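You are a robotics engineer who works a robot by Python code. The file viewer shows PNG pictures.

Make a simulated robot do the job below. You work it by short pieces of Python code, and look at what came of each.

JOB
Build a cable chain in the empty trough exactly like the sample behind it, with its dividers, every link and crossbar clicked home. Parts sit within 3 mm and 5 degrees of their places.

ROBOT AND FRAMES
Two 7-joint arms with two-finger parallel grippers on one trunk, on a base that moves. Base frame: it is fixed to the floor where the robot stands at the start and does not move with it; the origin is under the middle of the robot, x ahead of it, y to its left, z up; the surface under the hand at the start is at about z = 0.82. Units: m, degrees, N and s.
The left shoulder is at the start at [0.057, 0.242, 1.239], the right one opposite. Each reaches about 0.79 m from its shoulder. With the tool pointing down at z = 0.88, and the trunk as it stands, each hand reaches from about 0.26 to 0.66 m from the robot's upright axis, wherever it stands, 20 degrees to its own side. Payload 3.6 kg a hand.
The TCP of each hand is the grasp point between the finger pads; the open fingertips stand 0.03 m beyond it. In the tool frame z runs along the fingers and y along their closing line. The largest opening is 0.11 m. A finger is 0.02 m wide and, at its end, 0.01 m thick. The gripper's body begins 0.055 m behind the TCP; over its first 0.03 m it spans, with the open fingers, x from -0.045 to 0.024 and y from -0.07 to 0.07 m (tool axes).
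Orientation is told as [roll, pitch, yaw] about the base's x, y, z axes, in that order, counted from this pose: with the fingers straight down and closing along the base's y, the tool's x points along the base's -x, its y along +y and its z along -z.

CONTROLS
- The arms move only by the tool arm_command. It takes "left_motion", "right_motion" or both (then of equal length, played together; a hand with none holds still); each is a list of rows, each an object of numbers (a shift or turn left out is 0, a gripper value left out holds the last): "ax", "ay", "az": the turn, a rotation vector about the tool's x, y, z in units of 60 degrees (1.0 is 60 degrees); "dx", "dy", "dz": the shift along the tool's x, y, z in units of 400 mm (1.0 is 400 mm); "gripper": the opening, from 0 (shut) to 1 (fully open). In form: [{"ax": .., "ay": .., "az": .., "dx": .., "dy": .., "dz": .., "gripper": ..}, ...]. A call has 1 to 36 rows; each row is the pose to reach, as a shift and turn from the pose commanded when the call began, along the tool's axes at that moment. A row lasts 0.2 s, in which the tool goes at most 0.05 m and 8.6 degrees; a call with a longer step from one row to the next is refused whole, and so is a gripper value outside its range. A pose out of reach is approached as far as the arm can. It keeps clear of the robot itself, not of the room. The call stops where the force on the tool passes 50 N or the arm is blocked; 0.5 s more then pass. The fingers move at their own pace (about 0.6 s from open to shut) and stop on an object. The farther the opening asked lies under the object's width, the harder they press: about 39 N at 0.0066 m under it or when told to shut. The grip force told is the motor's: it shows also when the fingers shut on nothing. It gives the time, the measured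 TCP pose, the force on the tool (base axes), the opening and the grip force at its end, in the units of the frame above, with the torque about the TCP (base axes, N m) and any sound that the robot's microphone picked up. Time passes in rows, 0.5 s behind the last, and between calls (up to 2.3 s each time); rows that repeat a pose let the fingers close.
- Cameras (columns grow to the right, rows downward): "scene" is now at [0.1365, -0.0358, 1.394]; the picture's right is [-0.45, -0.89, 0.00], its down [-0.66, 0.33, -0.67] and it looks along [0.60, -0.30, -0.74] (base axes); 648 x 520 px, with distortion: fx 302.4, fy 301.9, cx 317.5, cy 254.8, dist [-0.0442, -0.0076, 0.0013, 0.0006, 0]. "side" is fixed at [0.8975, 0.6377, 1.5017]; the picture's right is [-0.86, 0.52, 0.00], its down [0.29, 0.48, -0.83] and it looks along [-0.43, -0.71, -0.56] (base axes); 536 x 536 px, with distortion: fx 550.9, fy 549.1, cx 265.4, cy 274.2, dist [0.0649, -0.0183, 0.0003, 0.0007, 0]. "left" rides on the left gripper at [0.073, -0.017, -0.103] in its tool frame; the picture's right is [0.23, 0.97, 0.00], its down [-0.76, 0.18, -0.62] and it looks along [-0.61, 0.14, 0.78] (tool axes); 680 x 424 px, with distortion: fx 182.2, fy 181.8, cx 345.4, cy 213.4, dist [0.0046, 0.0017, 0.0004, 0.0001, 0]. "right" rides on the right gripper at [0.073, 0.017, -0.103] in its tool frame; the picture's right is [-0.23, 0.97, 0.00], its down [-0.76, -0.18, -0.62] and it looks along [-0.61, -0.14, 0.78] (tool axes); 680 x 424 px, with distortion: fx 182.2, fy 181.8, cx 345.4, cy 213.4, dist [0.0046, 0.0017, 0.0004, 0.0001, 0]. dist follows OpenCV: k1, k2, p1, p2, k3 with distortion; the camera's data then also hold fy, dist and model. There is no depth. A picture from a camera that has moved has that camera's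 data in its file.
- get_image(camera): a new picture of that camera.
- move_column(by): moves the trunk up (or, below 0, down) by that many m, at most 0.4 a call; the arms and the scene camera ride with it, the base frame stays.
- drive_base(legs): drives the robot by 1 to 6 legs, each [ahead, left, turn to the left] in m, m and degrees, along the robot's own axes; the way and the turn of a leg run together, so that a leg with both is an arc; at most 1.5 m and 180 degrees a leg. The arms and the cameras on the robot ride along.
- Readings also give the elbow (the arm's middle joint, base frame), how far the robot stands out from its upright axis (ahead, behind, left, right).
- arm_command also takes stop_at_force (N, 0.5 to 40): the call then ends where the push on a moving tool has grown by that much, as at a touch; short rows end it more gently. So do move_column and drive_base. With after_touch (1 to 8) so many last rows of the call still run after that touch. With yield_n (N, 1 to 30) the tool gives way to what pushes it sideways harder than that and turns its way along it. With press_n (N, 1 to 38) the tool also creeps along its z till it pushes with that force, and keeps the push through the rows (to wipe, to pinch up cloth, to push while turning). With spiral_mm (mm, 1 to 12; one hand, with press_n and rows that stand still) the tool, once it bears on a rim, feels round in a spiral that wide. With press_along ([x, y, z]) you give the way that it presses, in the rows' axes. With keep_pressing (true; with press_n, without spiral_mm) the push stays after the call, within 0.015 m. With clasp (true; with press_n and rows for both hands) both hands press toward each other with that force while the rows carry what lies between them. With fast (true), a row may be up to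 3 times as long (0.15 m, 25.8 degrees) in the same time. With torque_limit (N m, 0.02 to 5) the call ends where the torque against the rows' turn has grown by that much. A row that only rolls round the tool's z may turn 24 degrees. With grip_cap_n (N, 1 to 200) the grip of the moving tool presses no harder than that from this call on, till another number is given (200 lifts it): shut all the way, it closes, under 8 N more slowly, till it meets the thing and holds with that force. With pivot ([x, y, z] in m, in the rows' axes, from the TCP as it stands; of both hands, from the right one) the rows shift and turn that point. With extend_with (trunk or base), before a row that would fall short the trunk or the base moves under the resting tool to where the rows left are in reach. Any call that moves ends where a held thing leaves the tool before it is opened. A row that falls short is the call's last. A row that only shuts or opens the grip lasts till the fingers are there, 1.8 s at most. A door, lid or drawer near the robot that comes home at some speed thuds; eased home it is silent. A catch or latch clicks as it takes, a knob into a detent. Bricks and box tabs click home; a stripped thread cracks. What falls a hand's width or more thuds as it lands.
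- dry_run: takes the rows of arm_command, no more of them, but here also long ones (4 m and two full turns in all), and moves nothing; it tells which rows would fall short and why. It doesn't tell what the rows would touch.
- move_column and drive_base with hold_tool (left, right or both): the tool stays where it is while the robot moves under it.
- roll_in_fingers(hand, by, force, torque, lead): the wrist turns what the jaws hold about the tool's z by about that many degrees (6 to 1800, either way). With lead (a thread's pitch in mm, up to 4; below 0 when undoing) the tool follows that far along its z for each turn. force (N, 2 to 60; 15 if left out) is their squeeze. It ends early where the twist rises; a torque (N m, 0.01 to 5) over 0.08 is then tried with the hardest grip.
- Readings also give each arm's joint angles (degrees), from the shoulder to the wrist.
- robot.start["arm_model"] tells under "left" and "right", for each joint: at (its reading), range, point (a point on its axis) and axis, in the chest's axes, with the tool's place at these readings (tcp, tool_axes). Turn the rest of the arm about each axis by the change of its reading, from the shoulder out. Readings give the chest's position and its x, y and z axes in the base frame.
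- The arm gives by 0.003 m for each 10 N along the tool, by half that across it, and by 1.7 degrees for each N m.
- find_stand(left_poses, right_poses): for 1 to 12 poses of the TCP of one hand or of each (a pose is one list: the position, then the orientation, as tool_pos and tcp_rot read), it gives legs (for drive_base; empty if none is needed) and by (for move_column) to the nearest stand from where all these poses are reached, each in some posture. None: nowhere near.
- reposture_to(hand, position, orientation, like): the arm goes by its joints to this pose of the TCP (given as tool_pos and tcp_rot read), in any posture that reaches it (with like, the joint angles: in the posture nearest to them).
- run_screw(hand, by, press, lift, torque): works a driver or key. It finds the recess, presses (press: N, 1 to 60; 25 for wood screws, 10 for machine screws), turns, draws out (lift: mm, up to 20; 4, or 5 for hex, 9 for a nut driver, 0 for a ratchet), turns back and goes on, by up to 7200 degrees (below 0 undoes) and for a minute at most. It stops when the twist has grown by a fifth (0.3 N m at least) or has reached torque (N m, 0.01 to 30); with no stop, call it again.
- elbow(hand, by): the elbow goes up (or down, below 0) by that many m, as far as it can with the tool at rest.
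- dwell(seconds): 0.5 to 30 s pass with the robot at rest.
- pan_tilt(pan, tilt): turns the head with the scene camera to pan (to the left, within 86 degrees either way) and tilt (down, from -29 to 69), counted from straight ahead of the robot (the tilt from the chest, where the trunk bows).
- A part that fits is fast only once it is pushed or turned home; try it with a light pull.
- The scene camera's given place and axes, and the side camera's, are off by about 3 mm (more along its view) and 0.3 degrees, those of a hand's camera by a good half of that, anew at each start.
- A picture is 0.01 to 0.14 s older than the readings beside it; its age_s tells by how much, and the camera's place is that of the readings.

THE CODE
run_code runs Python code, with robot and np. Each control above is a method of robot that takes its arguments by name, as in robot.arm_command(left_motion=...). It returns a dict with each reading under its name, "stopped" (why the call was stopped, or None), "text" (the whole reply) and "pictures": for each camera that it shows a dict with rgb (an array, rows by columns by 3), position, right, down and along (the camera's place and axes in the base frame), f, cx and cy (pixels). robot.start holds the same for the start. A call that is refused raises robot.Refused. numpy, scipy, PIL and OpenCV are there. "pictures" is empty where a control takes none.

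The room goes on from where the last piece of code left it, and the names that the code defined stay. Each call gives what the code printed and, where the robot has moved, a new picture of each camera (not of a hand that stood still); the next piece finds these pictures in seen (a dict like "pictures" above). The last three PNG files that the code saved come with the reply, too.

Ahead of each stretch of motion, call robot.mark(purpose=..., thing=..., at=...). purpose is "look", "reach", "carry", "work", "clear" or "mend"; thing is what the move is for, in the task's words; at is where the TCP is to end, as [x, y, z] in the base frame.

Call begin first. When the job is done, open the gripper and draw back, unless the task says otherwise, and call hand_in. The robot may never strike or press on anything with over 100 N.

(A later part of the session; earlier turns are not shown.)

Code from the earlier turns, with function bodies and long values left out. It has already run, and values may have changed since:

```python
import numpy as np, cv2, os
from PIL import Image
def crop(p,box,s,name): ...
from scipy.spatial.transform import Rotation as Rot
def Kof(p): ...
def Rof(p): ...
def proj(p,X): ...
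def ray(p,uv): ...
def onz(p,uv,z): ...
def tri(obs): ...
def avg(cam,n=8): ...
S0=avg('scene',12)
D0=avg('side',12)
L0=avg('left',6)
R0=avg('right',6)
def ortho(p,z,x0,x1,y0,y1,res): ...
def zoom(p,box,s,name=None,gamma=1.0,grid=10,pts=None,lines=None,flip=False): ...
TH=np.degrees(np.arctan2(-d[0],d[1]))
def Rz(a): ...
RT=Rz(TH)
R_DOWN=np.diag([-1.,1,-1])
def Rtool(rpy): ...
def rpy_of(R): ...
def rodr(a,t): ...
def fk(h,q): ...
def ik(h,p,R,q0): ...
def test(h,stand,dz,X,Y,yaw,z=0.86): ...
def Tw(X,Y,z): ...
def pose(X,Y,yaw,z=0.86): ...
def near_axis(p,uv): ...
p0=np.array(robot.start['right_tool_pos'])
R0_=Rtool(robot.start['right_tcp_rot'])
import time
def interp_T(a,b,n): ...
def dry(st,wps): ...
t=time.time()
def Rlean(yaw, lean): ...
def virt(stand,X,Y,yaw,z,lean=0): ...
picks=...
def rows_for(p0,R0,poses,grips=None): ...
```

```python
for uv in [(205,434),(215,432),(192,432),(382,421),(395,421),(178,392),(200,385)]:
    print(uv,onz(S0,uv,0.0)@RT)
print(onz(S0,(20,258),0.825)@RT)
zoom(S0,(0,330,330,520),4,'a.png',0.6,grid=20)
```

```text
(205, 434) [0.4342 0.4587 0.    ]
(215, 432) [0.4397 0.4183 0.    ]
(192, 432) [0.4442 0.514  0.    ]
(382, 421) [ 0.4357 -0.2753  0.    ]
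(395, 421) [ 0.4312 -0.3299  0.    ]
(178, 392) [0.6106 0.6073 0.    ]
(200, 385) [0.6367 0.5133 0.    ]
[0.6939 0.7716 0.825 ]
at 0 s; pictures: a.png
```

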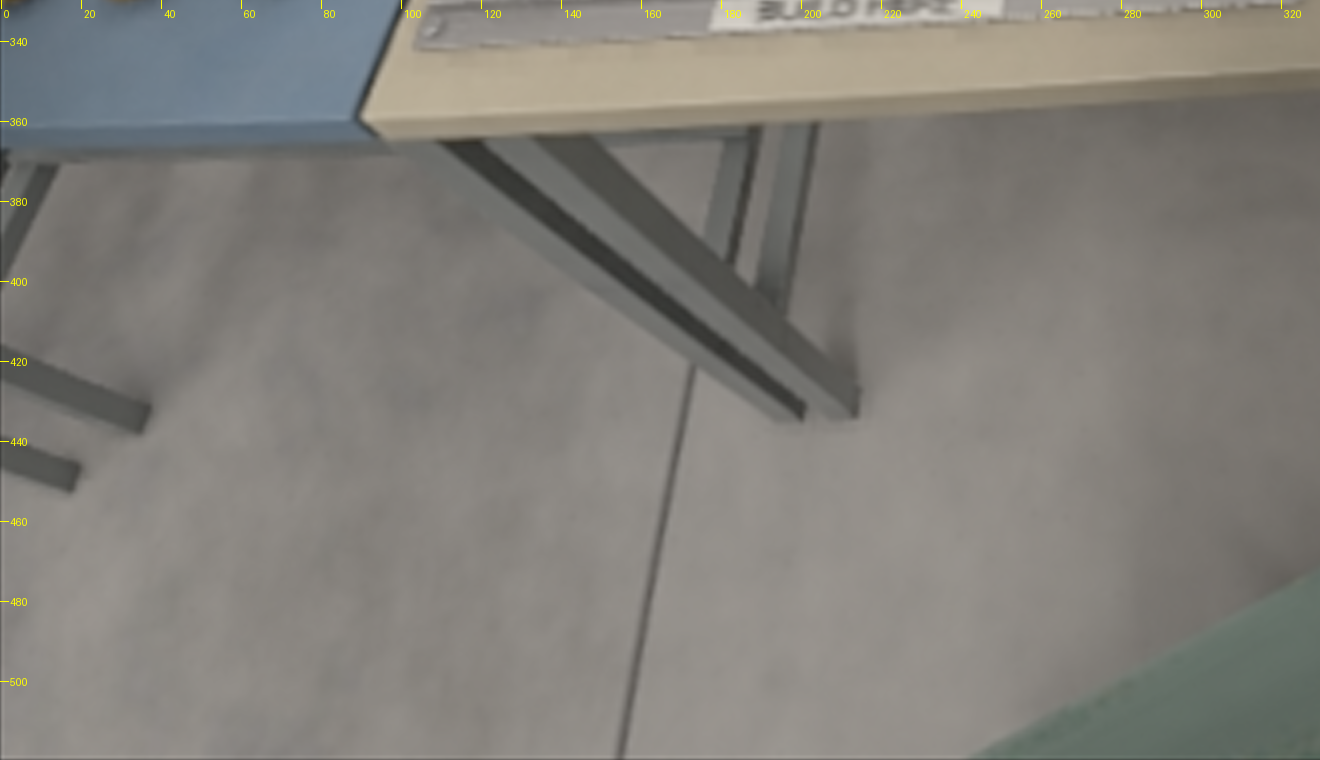

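```python
def show(r,h='right'):
    p=np.array(r[h+'_tool_pos']); 
    print('t',r.get('clock'),'T',p@RT,'rpyT',np.round(rpy_of(RT.T@Rtool(r[h+'_tcp_rot'])),2),'F',np.array(r[h+'_contact_force'])@RT,'M',np.array(r[h+'_ft_torque'])@RT,'gap',r[h+'_finger_gap'],'gf',r[h+'_finger_force'],'stop',r['stopped'])
    known=('clock','left_','right_','trunk travel','robot x','stands out','chest','head pan','at ')
    ex=[l for l in r['text'].split('\n') if not l.startswith(known)]
    if ex: print('   >>',' | '.join(ex))
tw=RT@np.array([0.178,0.238,0])-np.array([0.0031,0.0031,0]); turn=TH+5+0.3
v=Rz(0.3-turn/2)@tw; v*=np.radians(turn/2)/np.sin(np.radians(turn/2))
print(v,turn)
robot.mark(purpose='reach',thing='stand at the trough, for the first black link',at=[float(x) for x in Tw(0.575,-0.17,1.125)])
r=robot.drive_base(legs=[[float(v[0]),float(v[1]),float(turn)]]); show(r)
r=robot.move_column(by=-0.05); show(r)
r=robot.pan_tilt(pan=-15,tilt=50); print(r['text'])
print(np.r_[r['robot x, y, heading'][:2],0]@RT, r['robot x, y, heading'][2]-TH)
```

```text
[0.2278 0.186  0.    ] -17.538671286056505
t 3.4 T [ 0.5779 -0.1735  1.1756] rpyT [-0.2   0.1   5.44] F [ 0.0631 -0.4075  0.7   ] M [ 0.0209 -0.0238 -0.01  ] gap 0.1099 gf 0.1 stop None
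t 4.6 T [ 0.5757 -0.1749  1.1257] rpyT [-0.1   0.2   5.24] F [-0.9459 -0.0728  0.    ] M [0.0184 0.0078 0.02  ] gap 0.1099 gf 0.1 stop None
clock: 5.7
left_tool_pos: [0.8426, 0.3503, 1.1214]
left_tcp_rot: [0.0, 0.1, -17.5]
left_contact_force: [-0.3, 0.4, 0.5]
left_ft_torque: [0.0, 0.02, 0.04]
left_finger_gap: 0.1101
left_finger_force: 0.1
left_joint angles: [105.7, 60.3, -77.4, 92.6, -138.9, 139.5, 159.9]
left_elbow: [0.6425, 0.5454, 1.2176]
right_tool_pos: [0.4658, -0.3836, 1.126]
right_tcp_rot: [-0.1, 0.3, -17.6]
right_contact_force: [0.1, -0.2, -0.7]
right_ft_torque: [-0.01, -0.03, 0.02]
right_finger_gap: 0.1099
right_finger_force: 0.0
right_joint angles: [83.4, 87.0, -49.4, 115.8, 162.6, -149.7, 92.3]
right_elbow: [0.1997, -0.4141, 1.1961]
trunk travel left (down, up): [-0.304, 0.459]
robot x, y, heading: [0.2539, 0.1461, -17.6]
stands out: [0.55, 0.32, 0.567, 0.617]
chest position: [0.3109, 0.1278, 1.1906]
chest axes: [[0.943, -0.2976, -0.1489], [0.301, 0.9536, 0.0], [0.142, -0.0448, 0.9889]]
head pan, tilt: [-15.0, 50.1]
[0.1773 0.2332 0.    ] 5.238671286056505
at 6 s; pictures: scene, right, left, side
```

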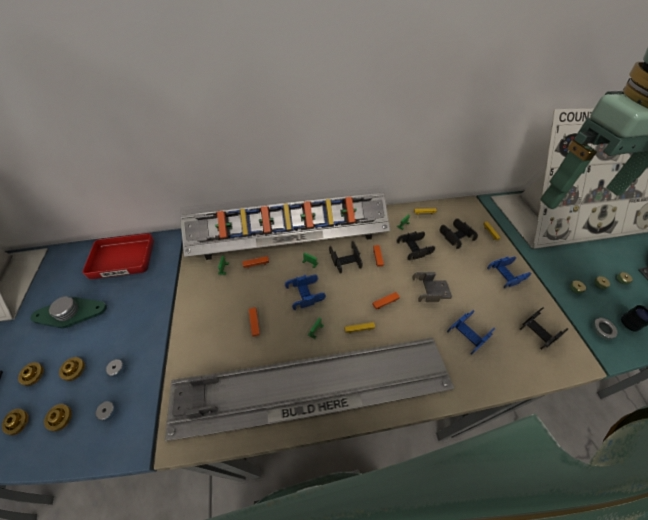

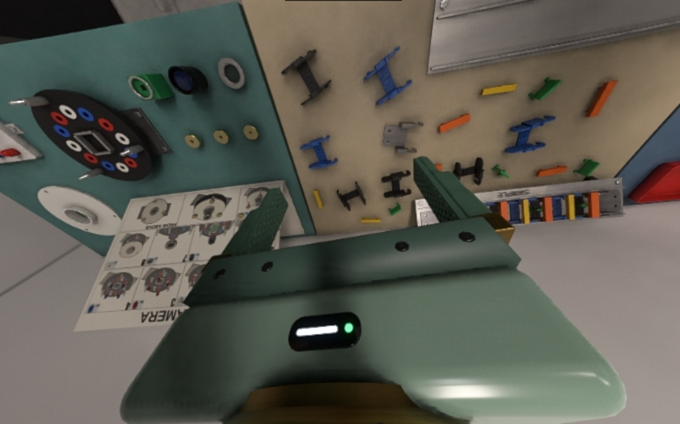

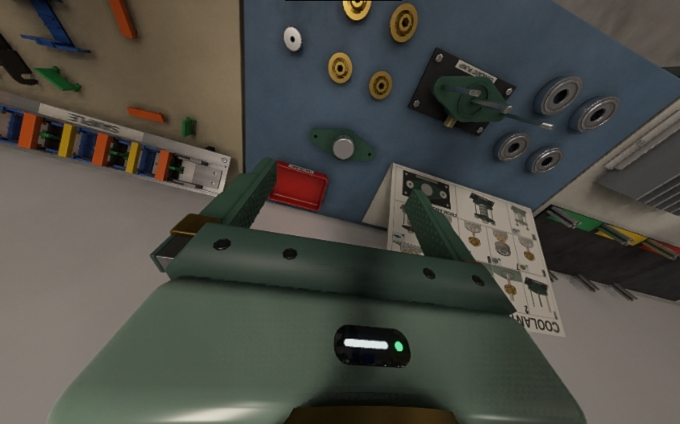

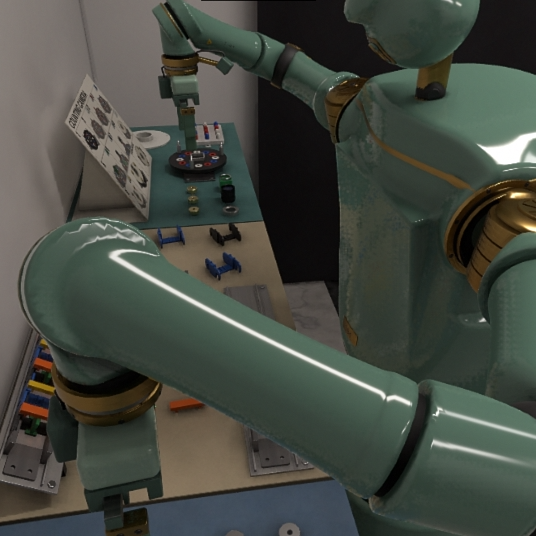

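```python
def toT(p):
    q=dict(p)
    for k in('position','right','down','along'): q[k]=np.array(p[k])@RT
    return q
def avgT(cam,n=6):
    ims=[];ps=[]
    for i in range(n):
        r=robot.get_image(camera=cam); p=r['pictures'][cam]; ims.append(p['rgb'].astype(np.float32)); ps.append(p)
    p=toT(p); p['f32']=np.mean(ims,0); p['rgb']=np.clip(p['f32']+.5,0,255).astype(np.uint8); p['cam']=cam
    p['read']={k:v for k,v in r.items() if k not in('pictures',)}
    return p
S1=avgT('scene',10); R1=avgT('right',8); L1=avgT('left',6)
print(R1['read'])
S0,D0,L0,R0=[toT(p) for p in (S0,D0,L0,R0)]
for p,c in((S0,'scene'),(D0,'side'),(L0,'left'),(R0,'right')): p['cam']=c
Image.fromarray(ortho(S1,0.825,0.40,0.92,-0.32,0.48,0.0005)).save('a.png')
Image.fromarray(ortho(R1,0.825,0.40,0.92,-0.32,0.48,0.0005)).save('b.png')
zoom(L1,(0,0,250,220),6,'c.png',0.7,flip=True,grid=20)
```

```text
{'stopped': None, 'text': 'taken', 'taken': ''}
at 6 s; pictures: a.png, b.png, c.png
```

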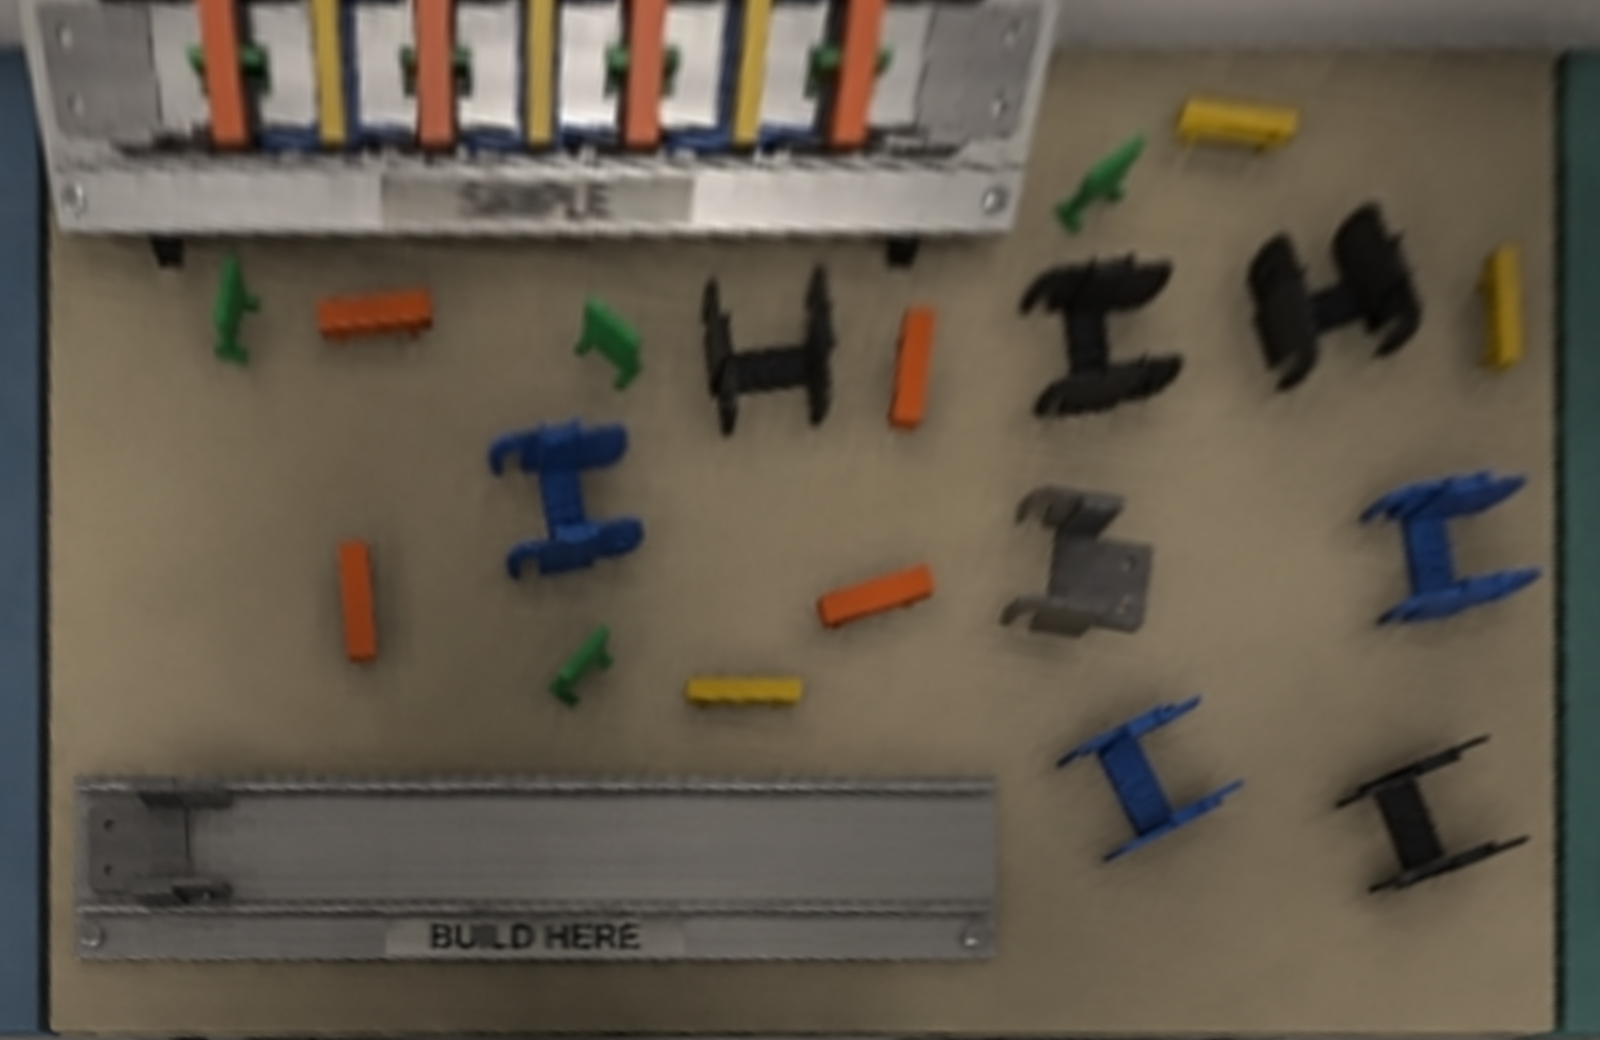

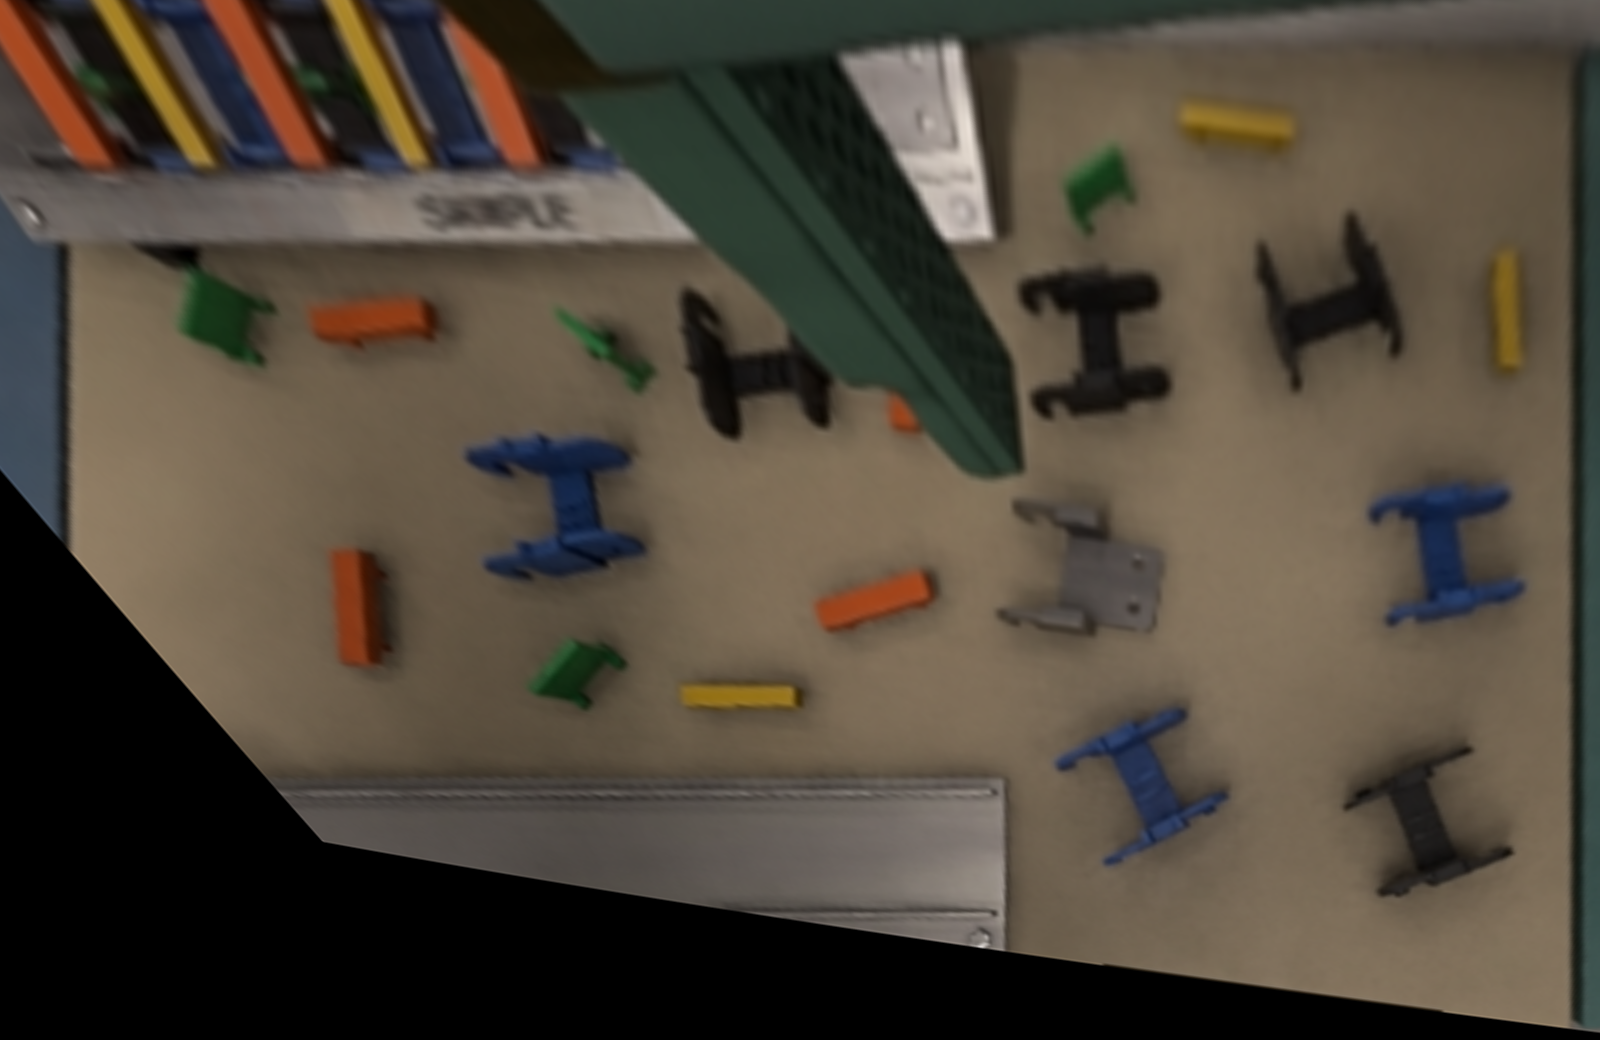

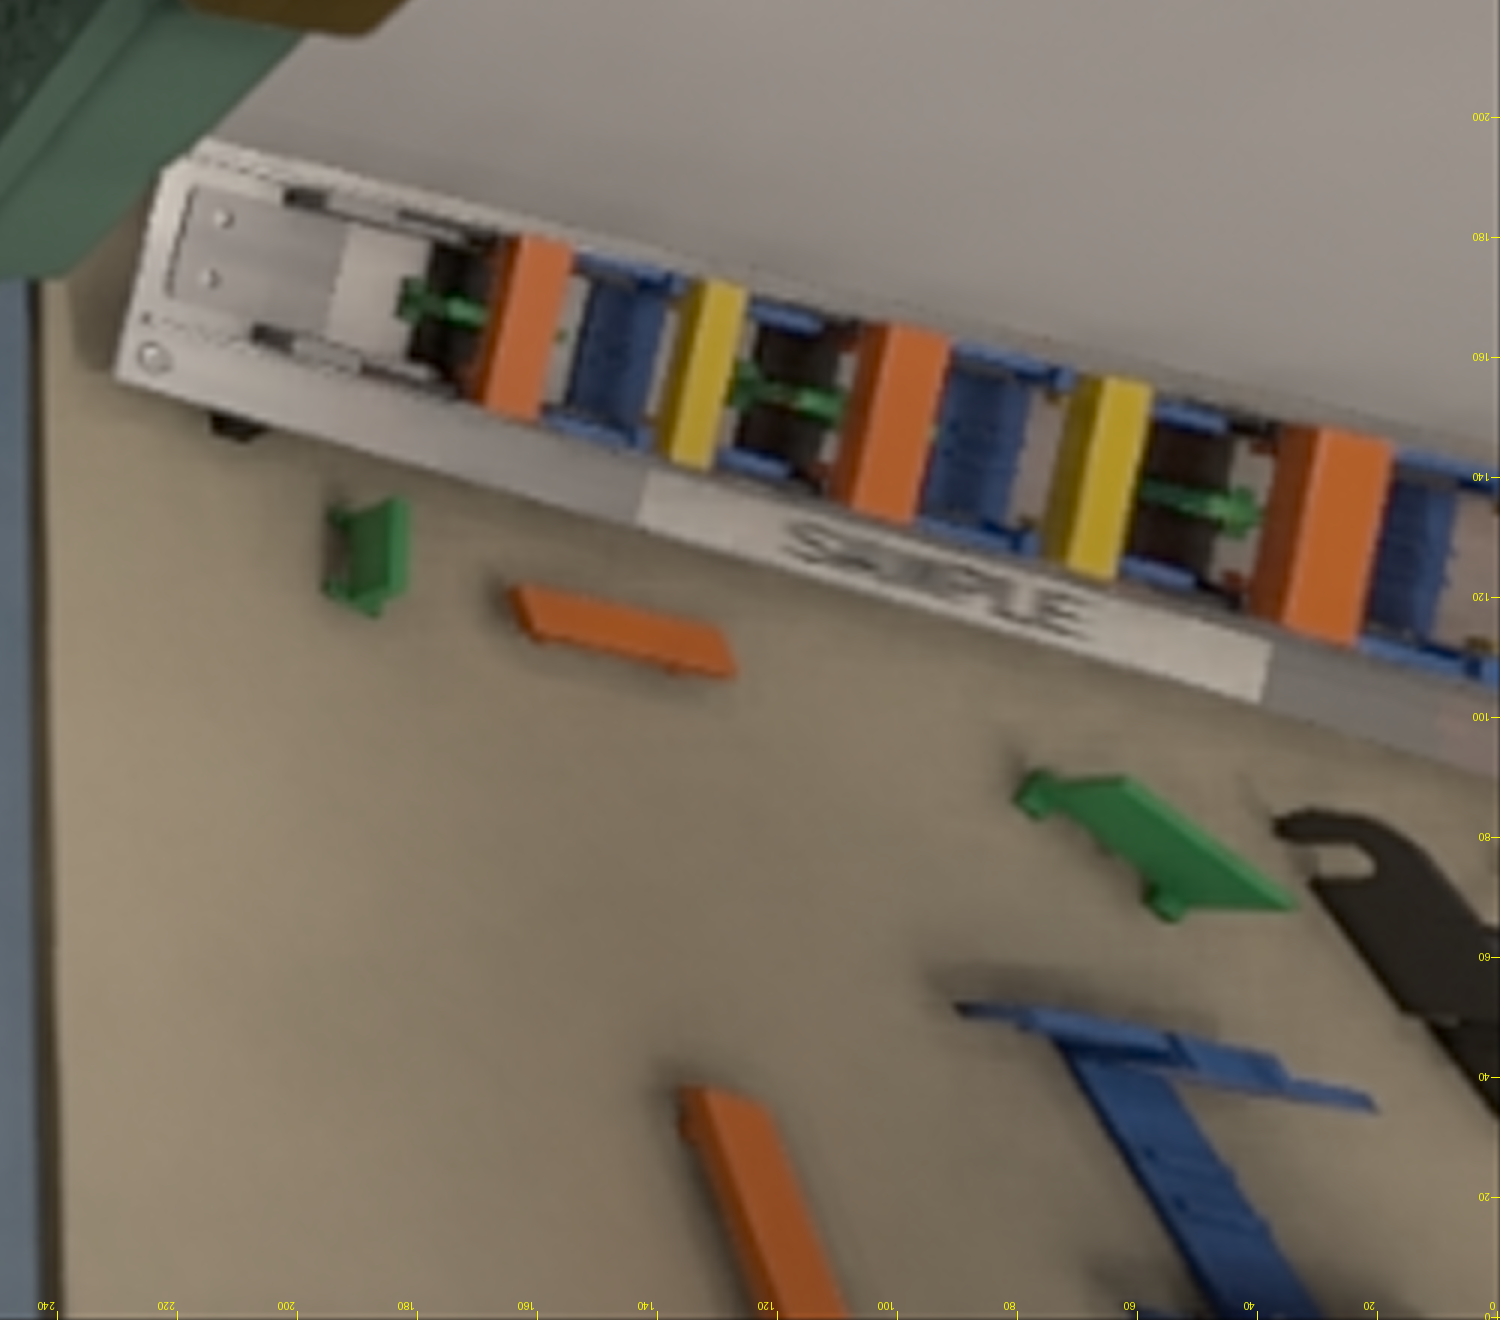

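```python
import shutil
print(shutil.which('gcc'),shutil.which('cc'),os.cpu_count())
try:
    import numba; print('numba')
except Exception as e: print(e)
zoom(R1,(180,140,530,320),4.4,'a.png',0.55,flip=True,grid=20)
zoom(S1,(525,40,648,220),6,'b.png',0.6)
zoom(D0,(180,0,260,115),9,'c.png',0.6)
```

```text
None None 2
No module named 'numba'
at 6 s; pictures: a.png, b.png, c.png
```

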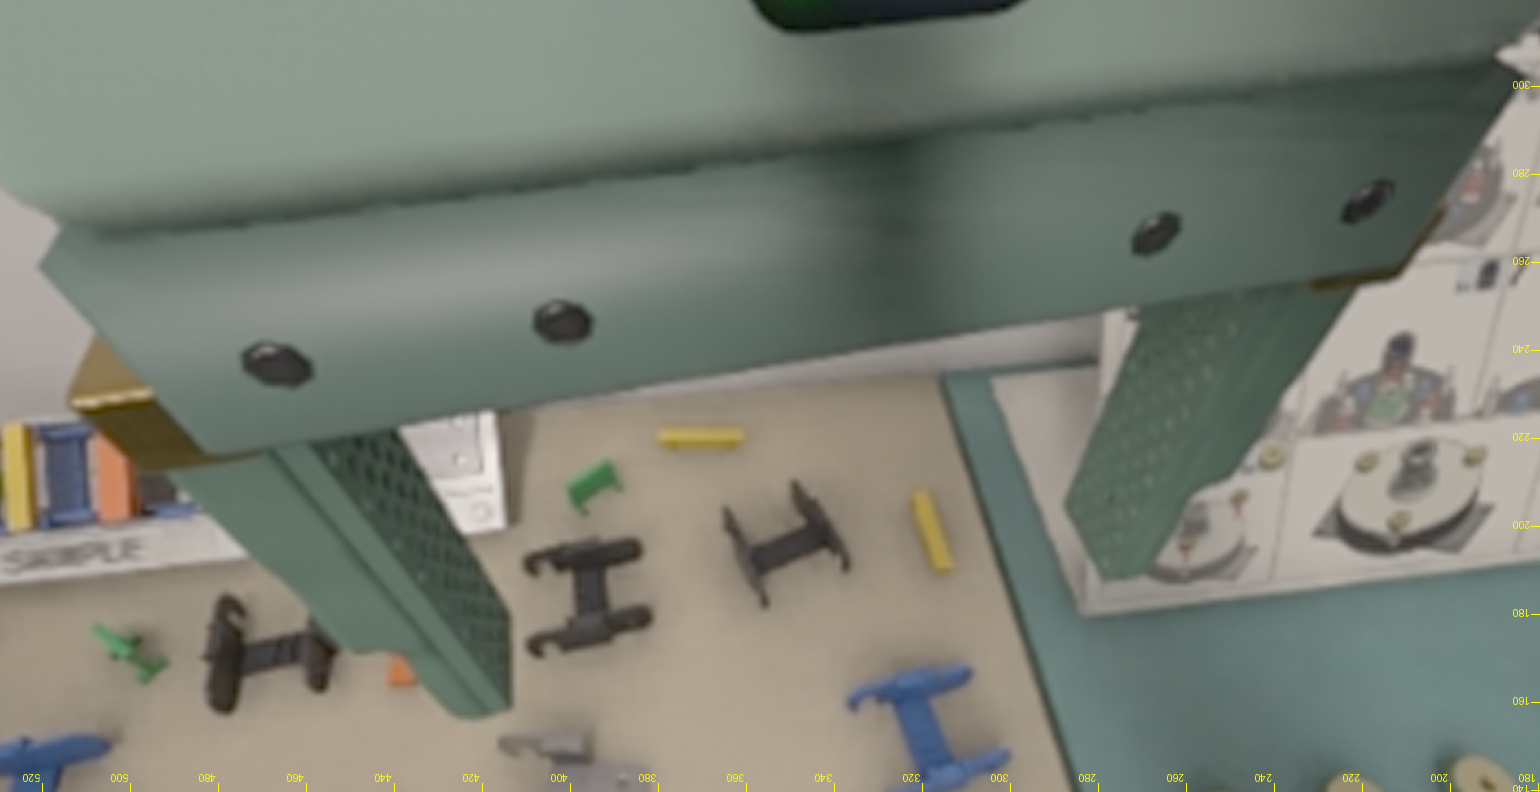

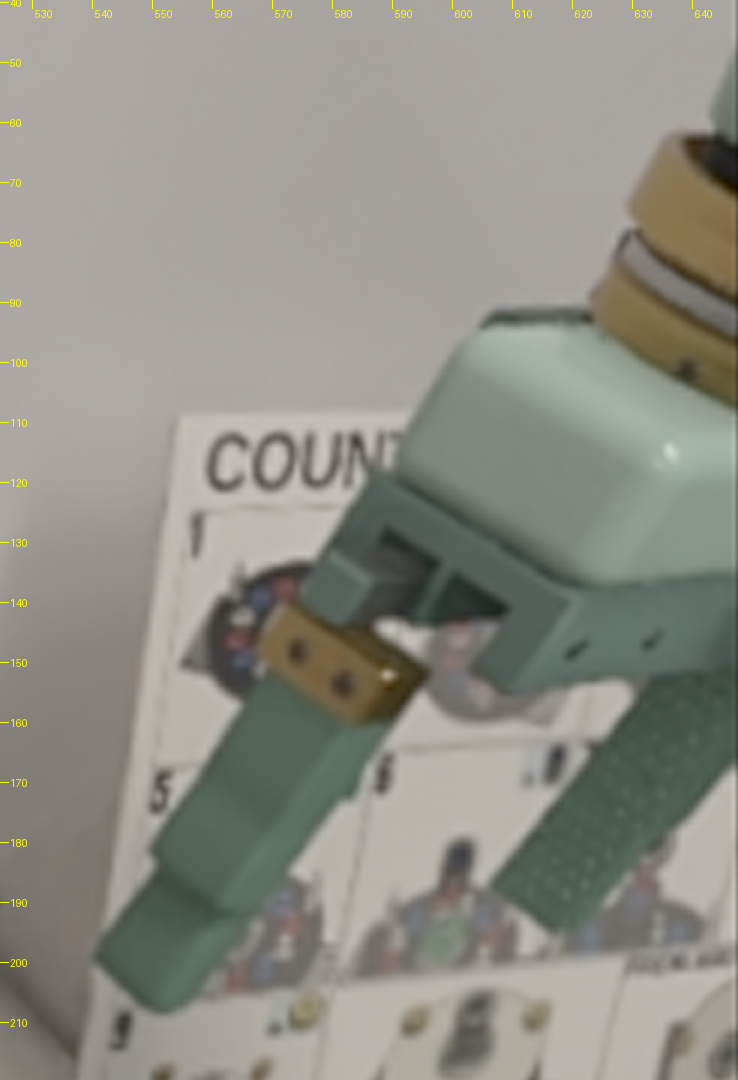

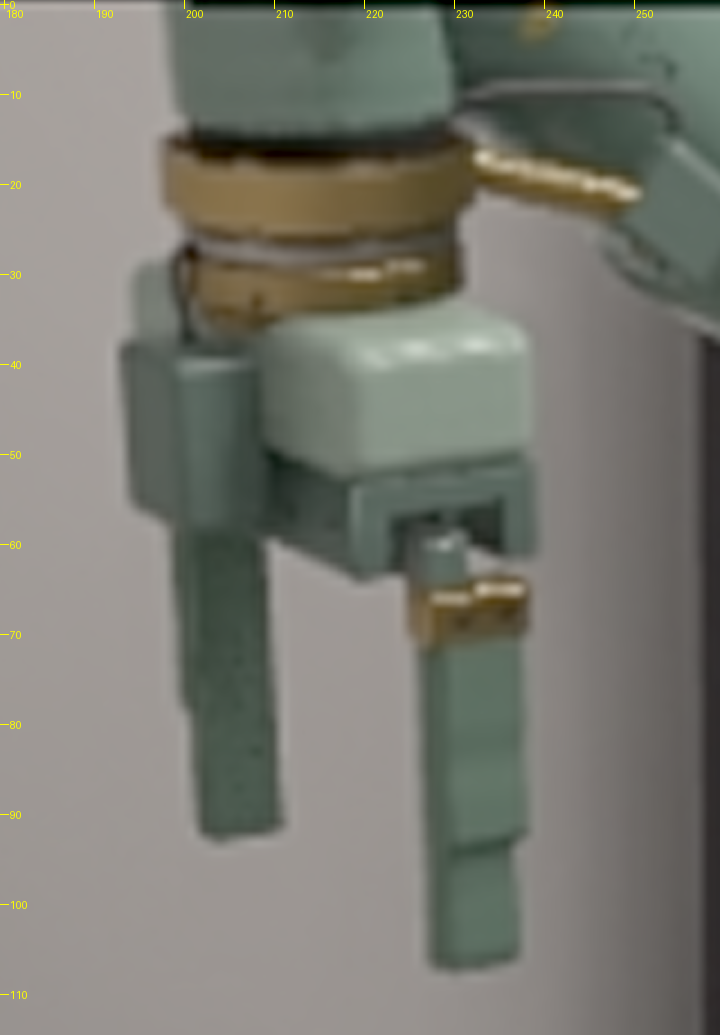

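```python
from scipy.interpolate import PchipInterpolator, CubicSpline
from scipy.ndimage import gaussian_filter1d
STATE={'r':r}
def cur(h='right'):
    r=STATE['r']; return np.array(r[h+'_tool_pos'])@RT, RT.T@Rtool(r[h+'_tcp_rot'])
def ylr(R,near=0):
    # R = Rz(yaw) Ry(-lean) Rx(roll) R_DOWN
    a=Rot.from_matrix(R@R_DOWN).as_euler('xyz',degrees=True); y=a[2]+360*np.round((near-a[2])/360); return np.array([y,-a[1],a[0]])
def Rw(yaw,lean=0,roll=0): return Rtool([roll,-lean,yaw])
YAW={'right':5.0,'left':5.0}
def plan(wps,h='right',vmax=0.04,wmax=7.5,acc=0.35,blend=0.025,nmin=2):
    p0,R0=cur(h); w0=np.r_[p0,ylr(R0,YAW[h])]
    W=[w0]+[np.r_[np.array(w,float),np.zeros(6-len(w))] for w in wps]; W=np.array(W)
    sc=np.array([1,1,1]+[vmax/wmax]*3)
    seg=np.maximum(np.maximum(np.linalg.norm(np.diff(W[:,:3],axis=0),axis=1),np.linalg.norm(np.diff(W[:,3:],axis=0),axis=1)*vmax/wmax),1e-6)
    s=np.r_[0,np.cumsum(seg)]; N=600; ss=np.linspace(0,s[-1],N)
    Q=np.stack([np.interp(ss,s,W[:,i]) for i in range(6)],1)
    if len(wps)>1 and blend>0:
        sg=min(blend/2,0.3*seg.min() if seg.min()>0.004 else blend/2)/(s[-1]/N); m=min(int(4*sg)+1,N-1)
        Qp=np.r_[2*Q[0]-Q[m:0:-1],Q,2*Q[-1]-Q[-2:-m-2:-1]]; Q=gaussian_filter1d(Qp,sg,axis=0)[m:m+N]; Q[0]=W[0];Q[-1]=W[-1]
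    dl=np.maximum(np.linalg.norm(np.diff(Q[:,:3],axis=0),axis=1),np.linalg.norm(np.diff(Q[:,3:],axis=0),axis=1)*vmax/wmax)+1e-12
    l=np.r_[0,np.cumsum(dl)]; L=l[-1]; a=acc*vmax
    v=np.minimum(vmax,np.sqrt(2*a*np.maximum(np.minimum(l,L-l),1e-7))); t=np.r_[0,np.cumsum(dl/((v[1:]+v[:-1])/2))]
    n=max(nmin,int(np.ceil(t[-1]))); tt=np.linspace(0,t[-1],n+1)[1:]
    out=np.stack([np.interp(tt,t,Q[:,i]) for i in range(6)],1); out[-1]=W[-1]
    return out
def mkrows(Q,h='right',grip=None,gspan=(0,0.7)):
    p0,R0=cur(h); n=len(Q); g=None
    if grip is not None:
        g0=STATE.get('g'+h,1.0); g=[g0+(grip-g0)*np.clip(((i+1)/n-gspan[0])/max(gspan[1]-gspan[0],1e-6),0,1) for i in range(n)]
    return rows_for(p0,R0,[(q[:3],Rw(*q[3:])) for q in Q],g)
LOG=[]
def send(rows,h='right',quiet=False,**kw):
    r=robot.arm_command(**{h+'_motion':rows},**kw); STATE['r']=r
    for x in rows:
        if 'gripper' in x: STATE['g'+h]=x['gripper']
    LOG.append((rows,kw,{k:v for k,v in r.items() if k!='pictures'}))
    if not quiet: show(r,h)
    return r
def go(wps,h='right',gap=None,gspan=(0,0.7),check=True,pk={},**kw):
    Q=plan(wps,h,**pk); rows=mkrows(Q,h,None if gap is None else gap/0.11,gspan)
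    assert len(rows)<=36,len(rows)
    if check:
        tx=robot.dry_run(**{h+'_motion':rows})['text']
        if 'every row' not in tx: print('DRY:',tx); raise RuntimeError('short')
    r=send(rows,h,**kw); YAW[h]=ylr(cur(h)[1],Q[-1,3])[0]; return r
def mark(purpose,thing,at): robot.mark(purpose=purpose,thing=thing,at=[float(x) for x in RT@np.array(at[:3],float)])
def snap(cam='right',n=4):
    p=avgT(cam,n); h=cam if cam in('left','right') else 'right'; p['tcp'],p['Rt']=cur(h); p['gap']=STATE['r'][h+'_finger_gap']; return p
R1['tcp'],R1['Rt']=cur(); R0['tcp'],R0['Rt']=p0@RT,RT.T@R0_
mark('reach','first black link',(0.731,0.096,0.865))
Q=plan([(0.715,0.075,0.975,6),(0.731,0.096,0.925,6)]); print(Q)
go([(0.715,0.075,0.975,6),(0.731,0.096,0.925,6)],gap=0.076)
V={}; V['k1pre']=snap(n=6); print(V['k1pre']['position'],STATE['r']['right_joint angles'])
zoom(V['k1pre'],(250,60,470,260),6,'a.png',0.55,flip=True)
```

```text
[[ 0.5808 -0.1679  1.1231  5.2535 -0.2941 -0.098 ]
 [ 0.5888 -0.1535  1.1142  5.2979 -0.2767 -0.0922]
 [ 0.6021 -0.1294  1.0996  5.3718 -0.2475 -0.0825]
 [ 0.6182 -0.1003  1.0819  5.4613 -0.2123 -0.0708]
 [ 0.6343 -0.0712  1.0641  5.5507 -0.177  -0.059 ]
 [ 0.6503 -0.0421  1.0464  5.6402 -0.1418 -0.0473]
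 [ 0.6664 -0.013   1.0286  5.7297 -0.1065 -0.0355]
 [ 0.6825  0.0161  1.0109  5.8191 -0.0713 -0.0238]
 [ 0.6986  0.0453  0.9931  5.9086 -0.036  -0.012 ]
 [ 0.7142  0.0729  0.9731  5.9879 -0.0048 -0.0016]
 [ 0.7239  0.0867  0.9471  5.9999 -0.     -0.    ]
 [ 0.7292  0.0937  0.9305  6.     -0.     -0.    ]
 [ 0.731   0.096   0.925   6.      0.      0.    ]]
t 8.8 T [0.7305 0.0956 0.9249] rpyT [-0.1   0.    6.14] F [-0.0776  0.1843 -0.1   ] M [-0.0485  0.0121  0.02  ] gap 0.0761 gf 0.0 stop None
   >> right joints allow a turn about the tool's z of: [80.0, -280.0]
[0.6584 0.1073 1.0297] [68.9, 31.4, -58.8, 89.6, 110.7, -129.6, 94.1]
at 9 s; pictures: scene, right, side, a.png
```

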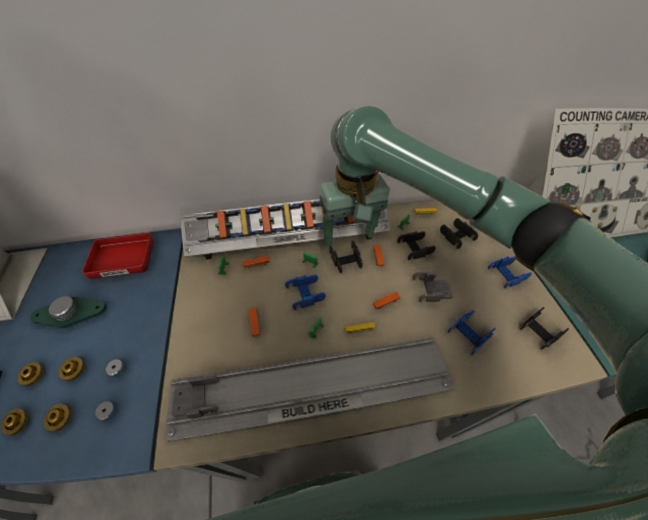

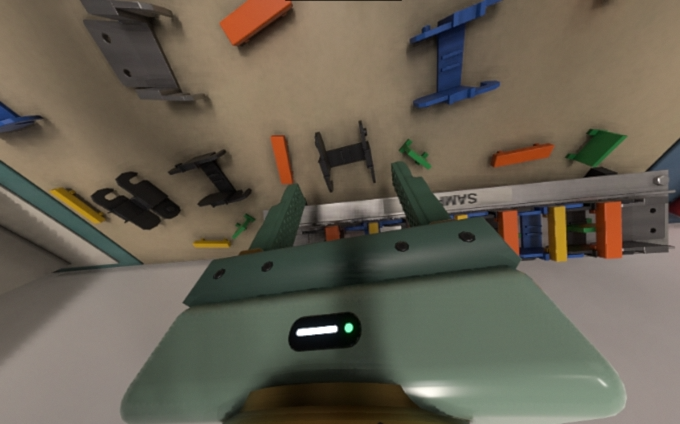

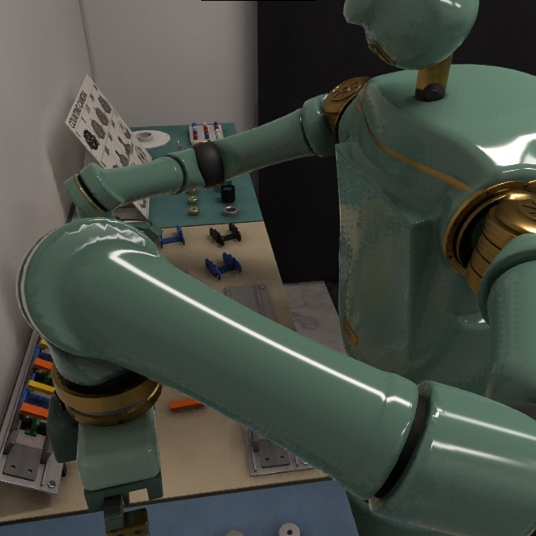

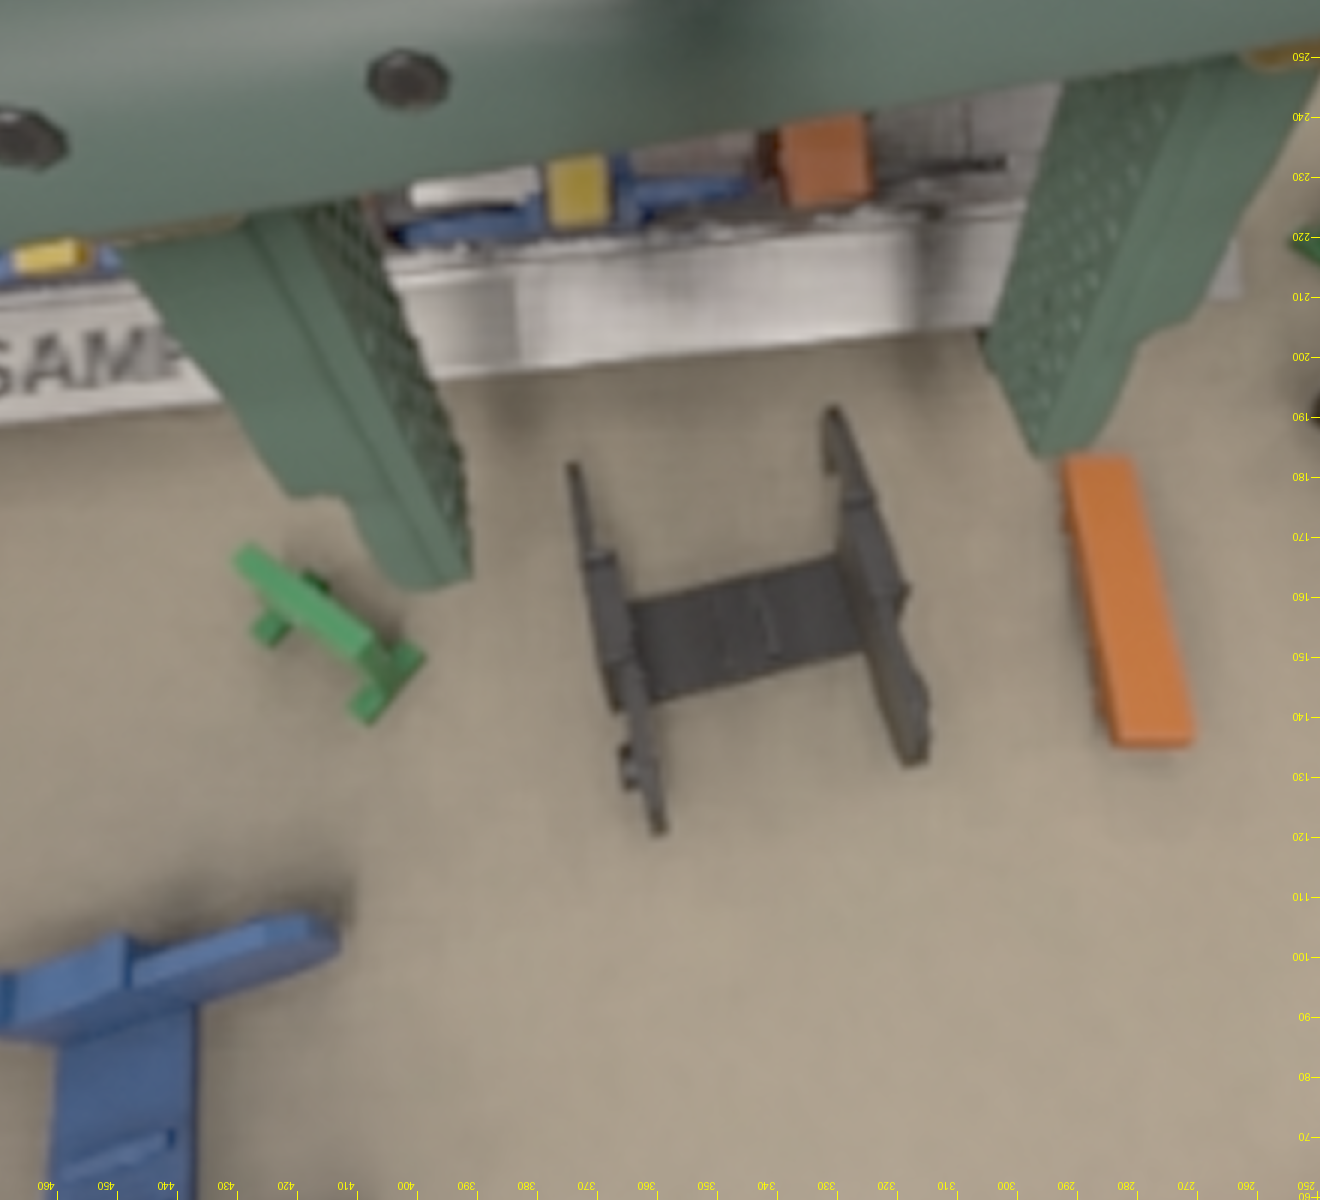

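```python
p=V['k1pre']
zoom(p,(400,0,510,115),11,'a.png',0.55,flip=True)
zoom(p,(70,0,310,115),6.5,'b.png',0.55,flip=True)
zoom(p,(480,115,680,270),7.5,'c.png',0.55,flip=True)
```

```text
at 9 s; pictures: a.png, b.png, c.png
```

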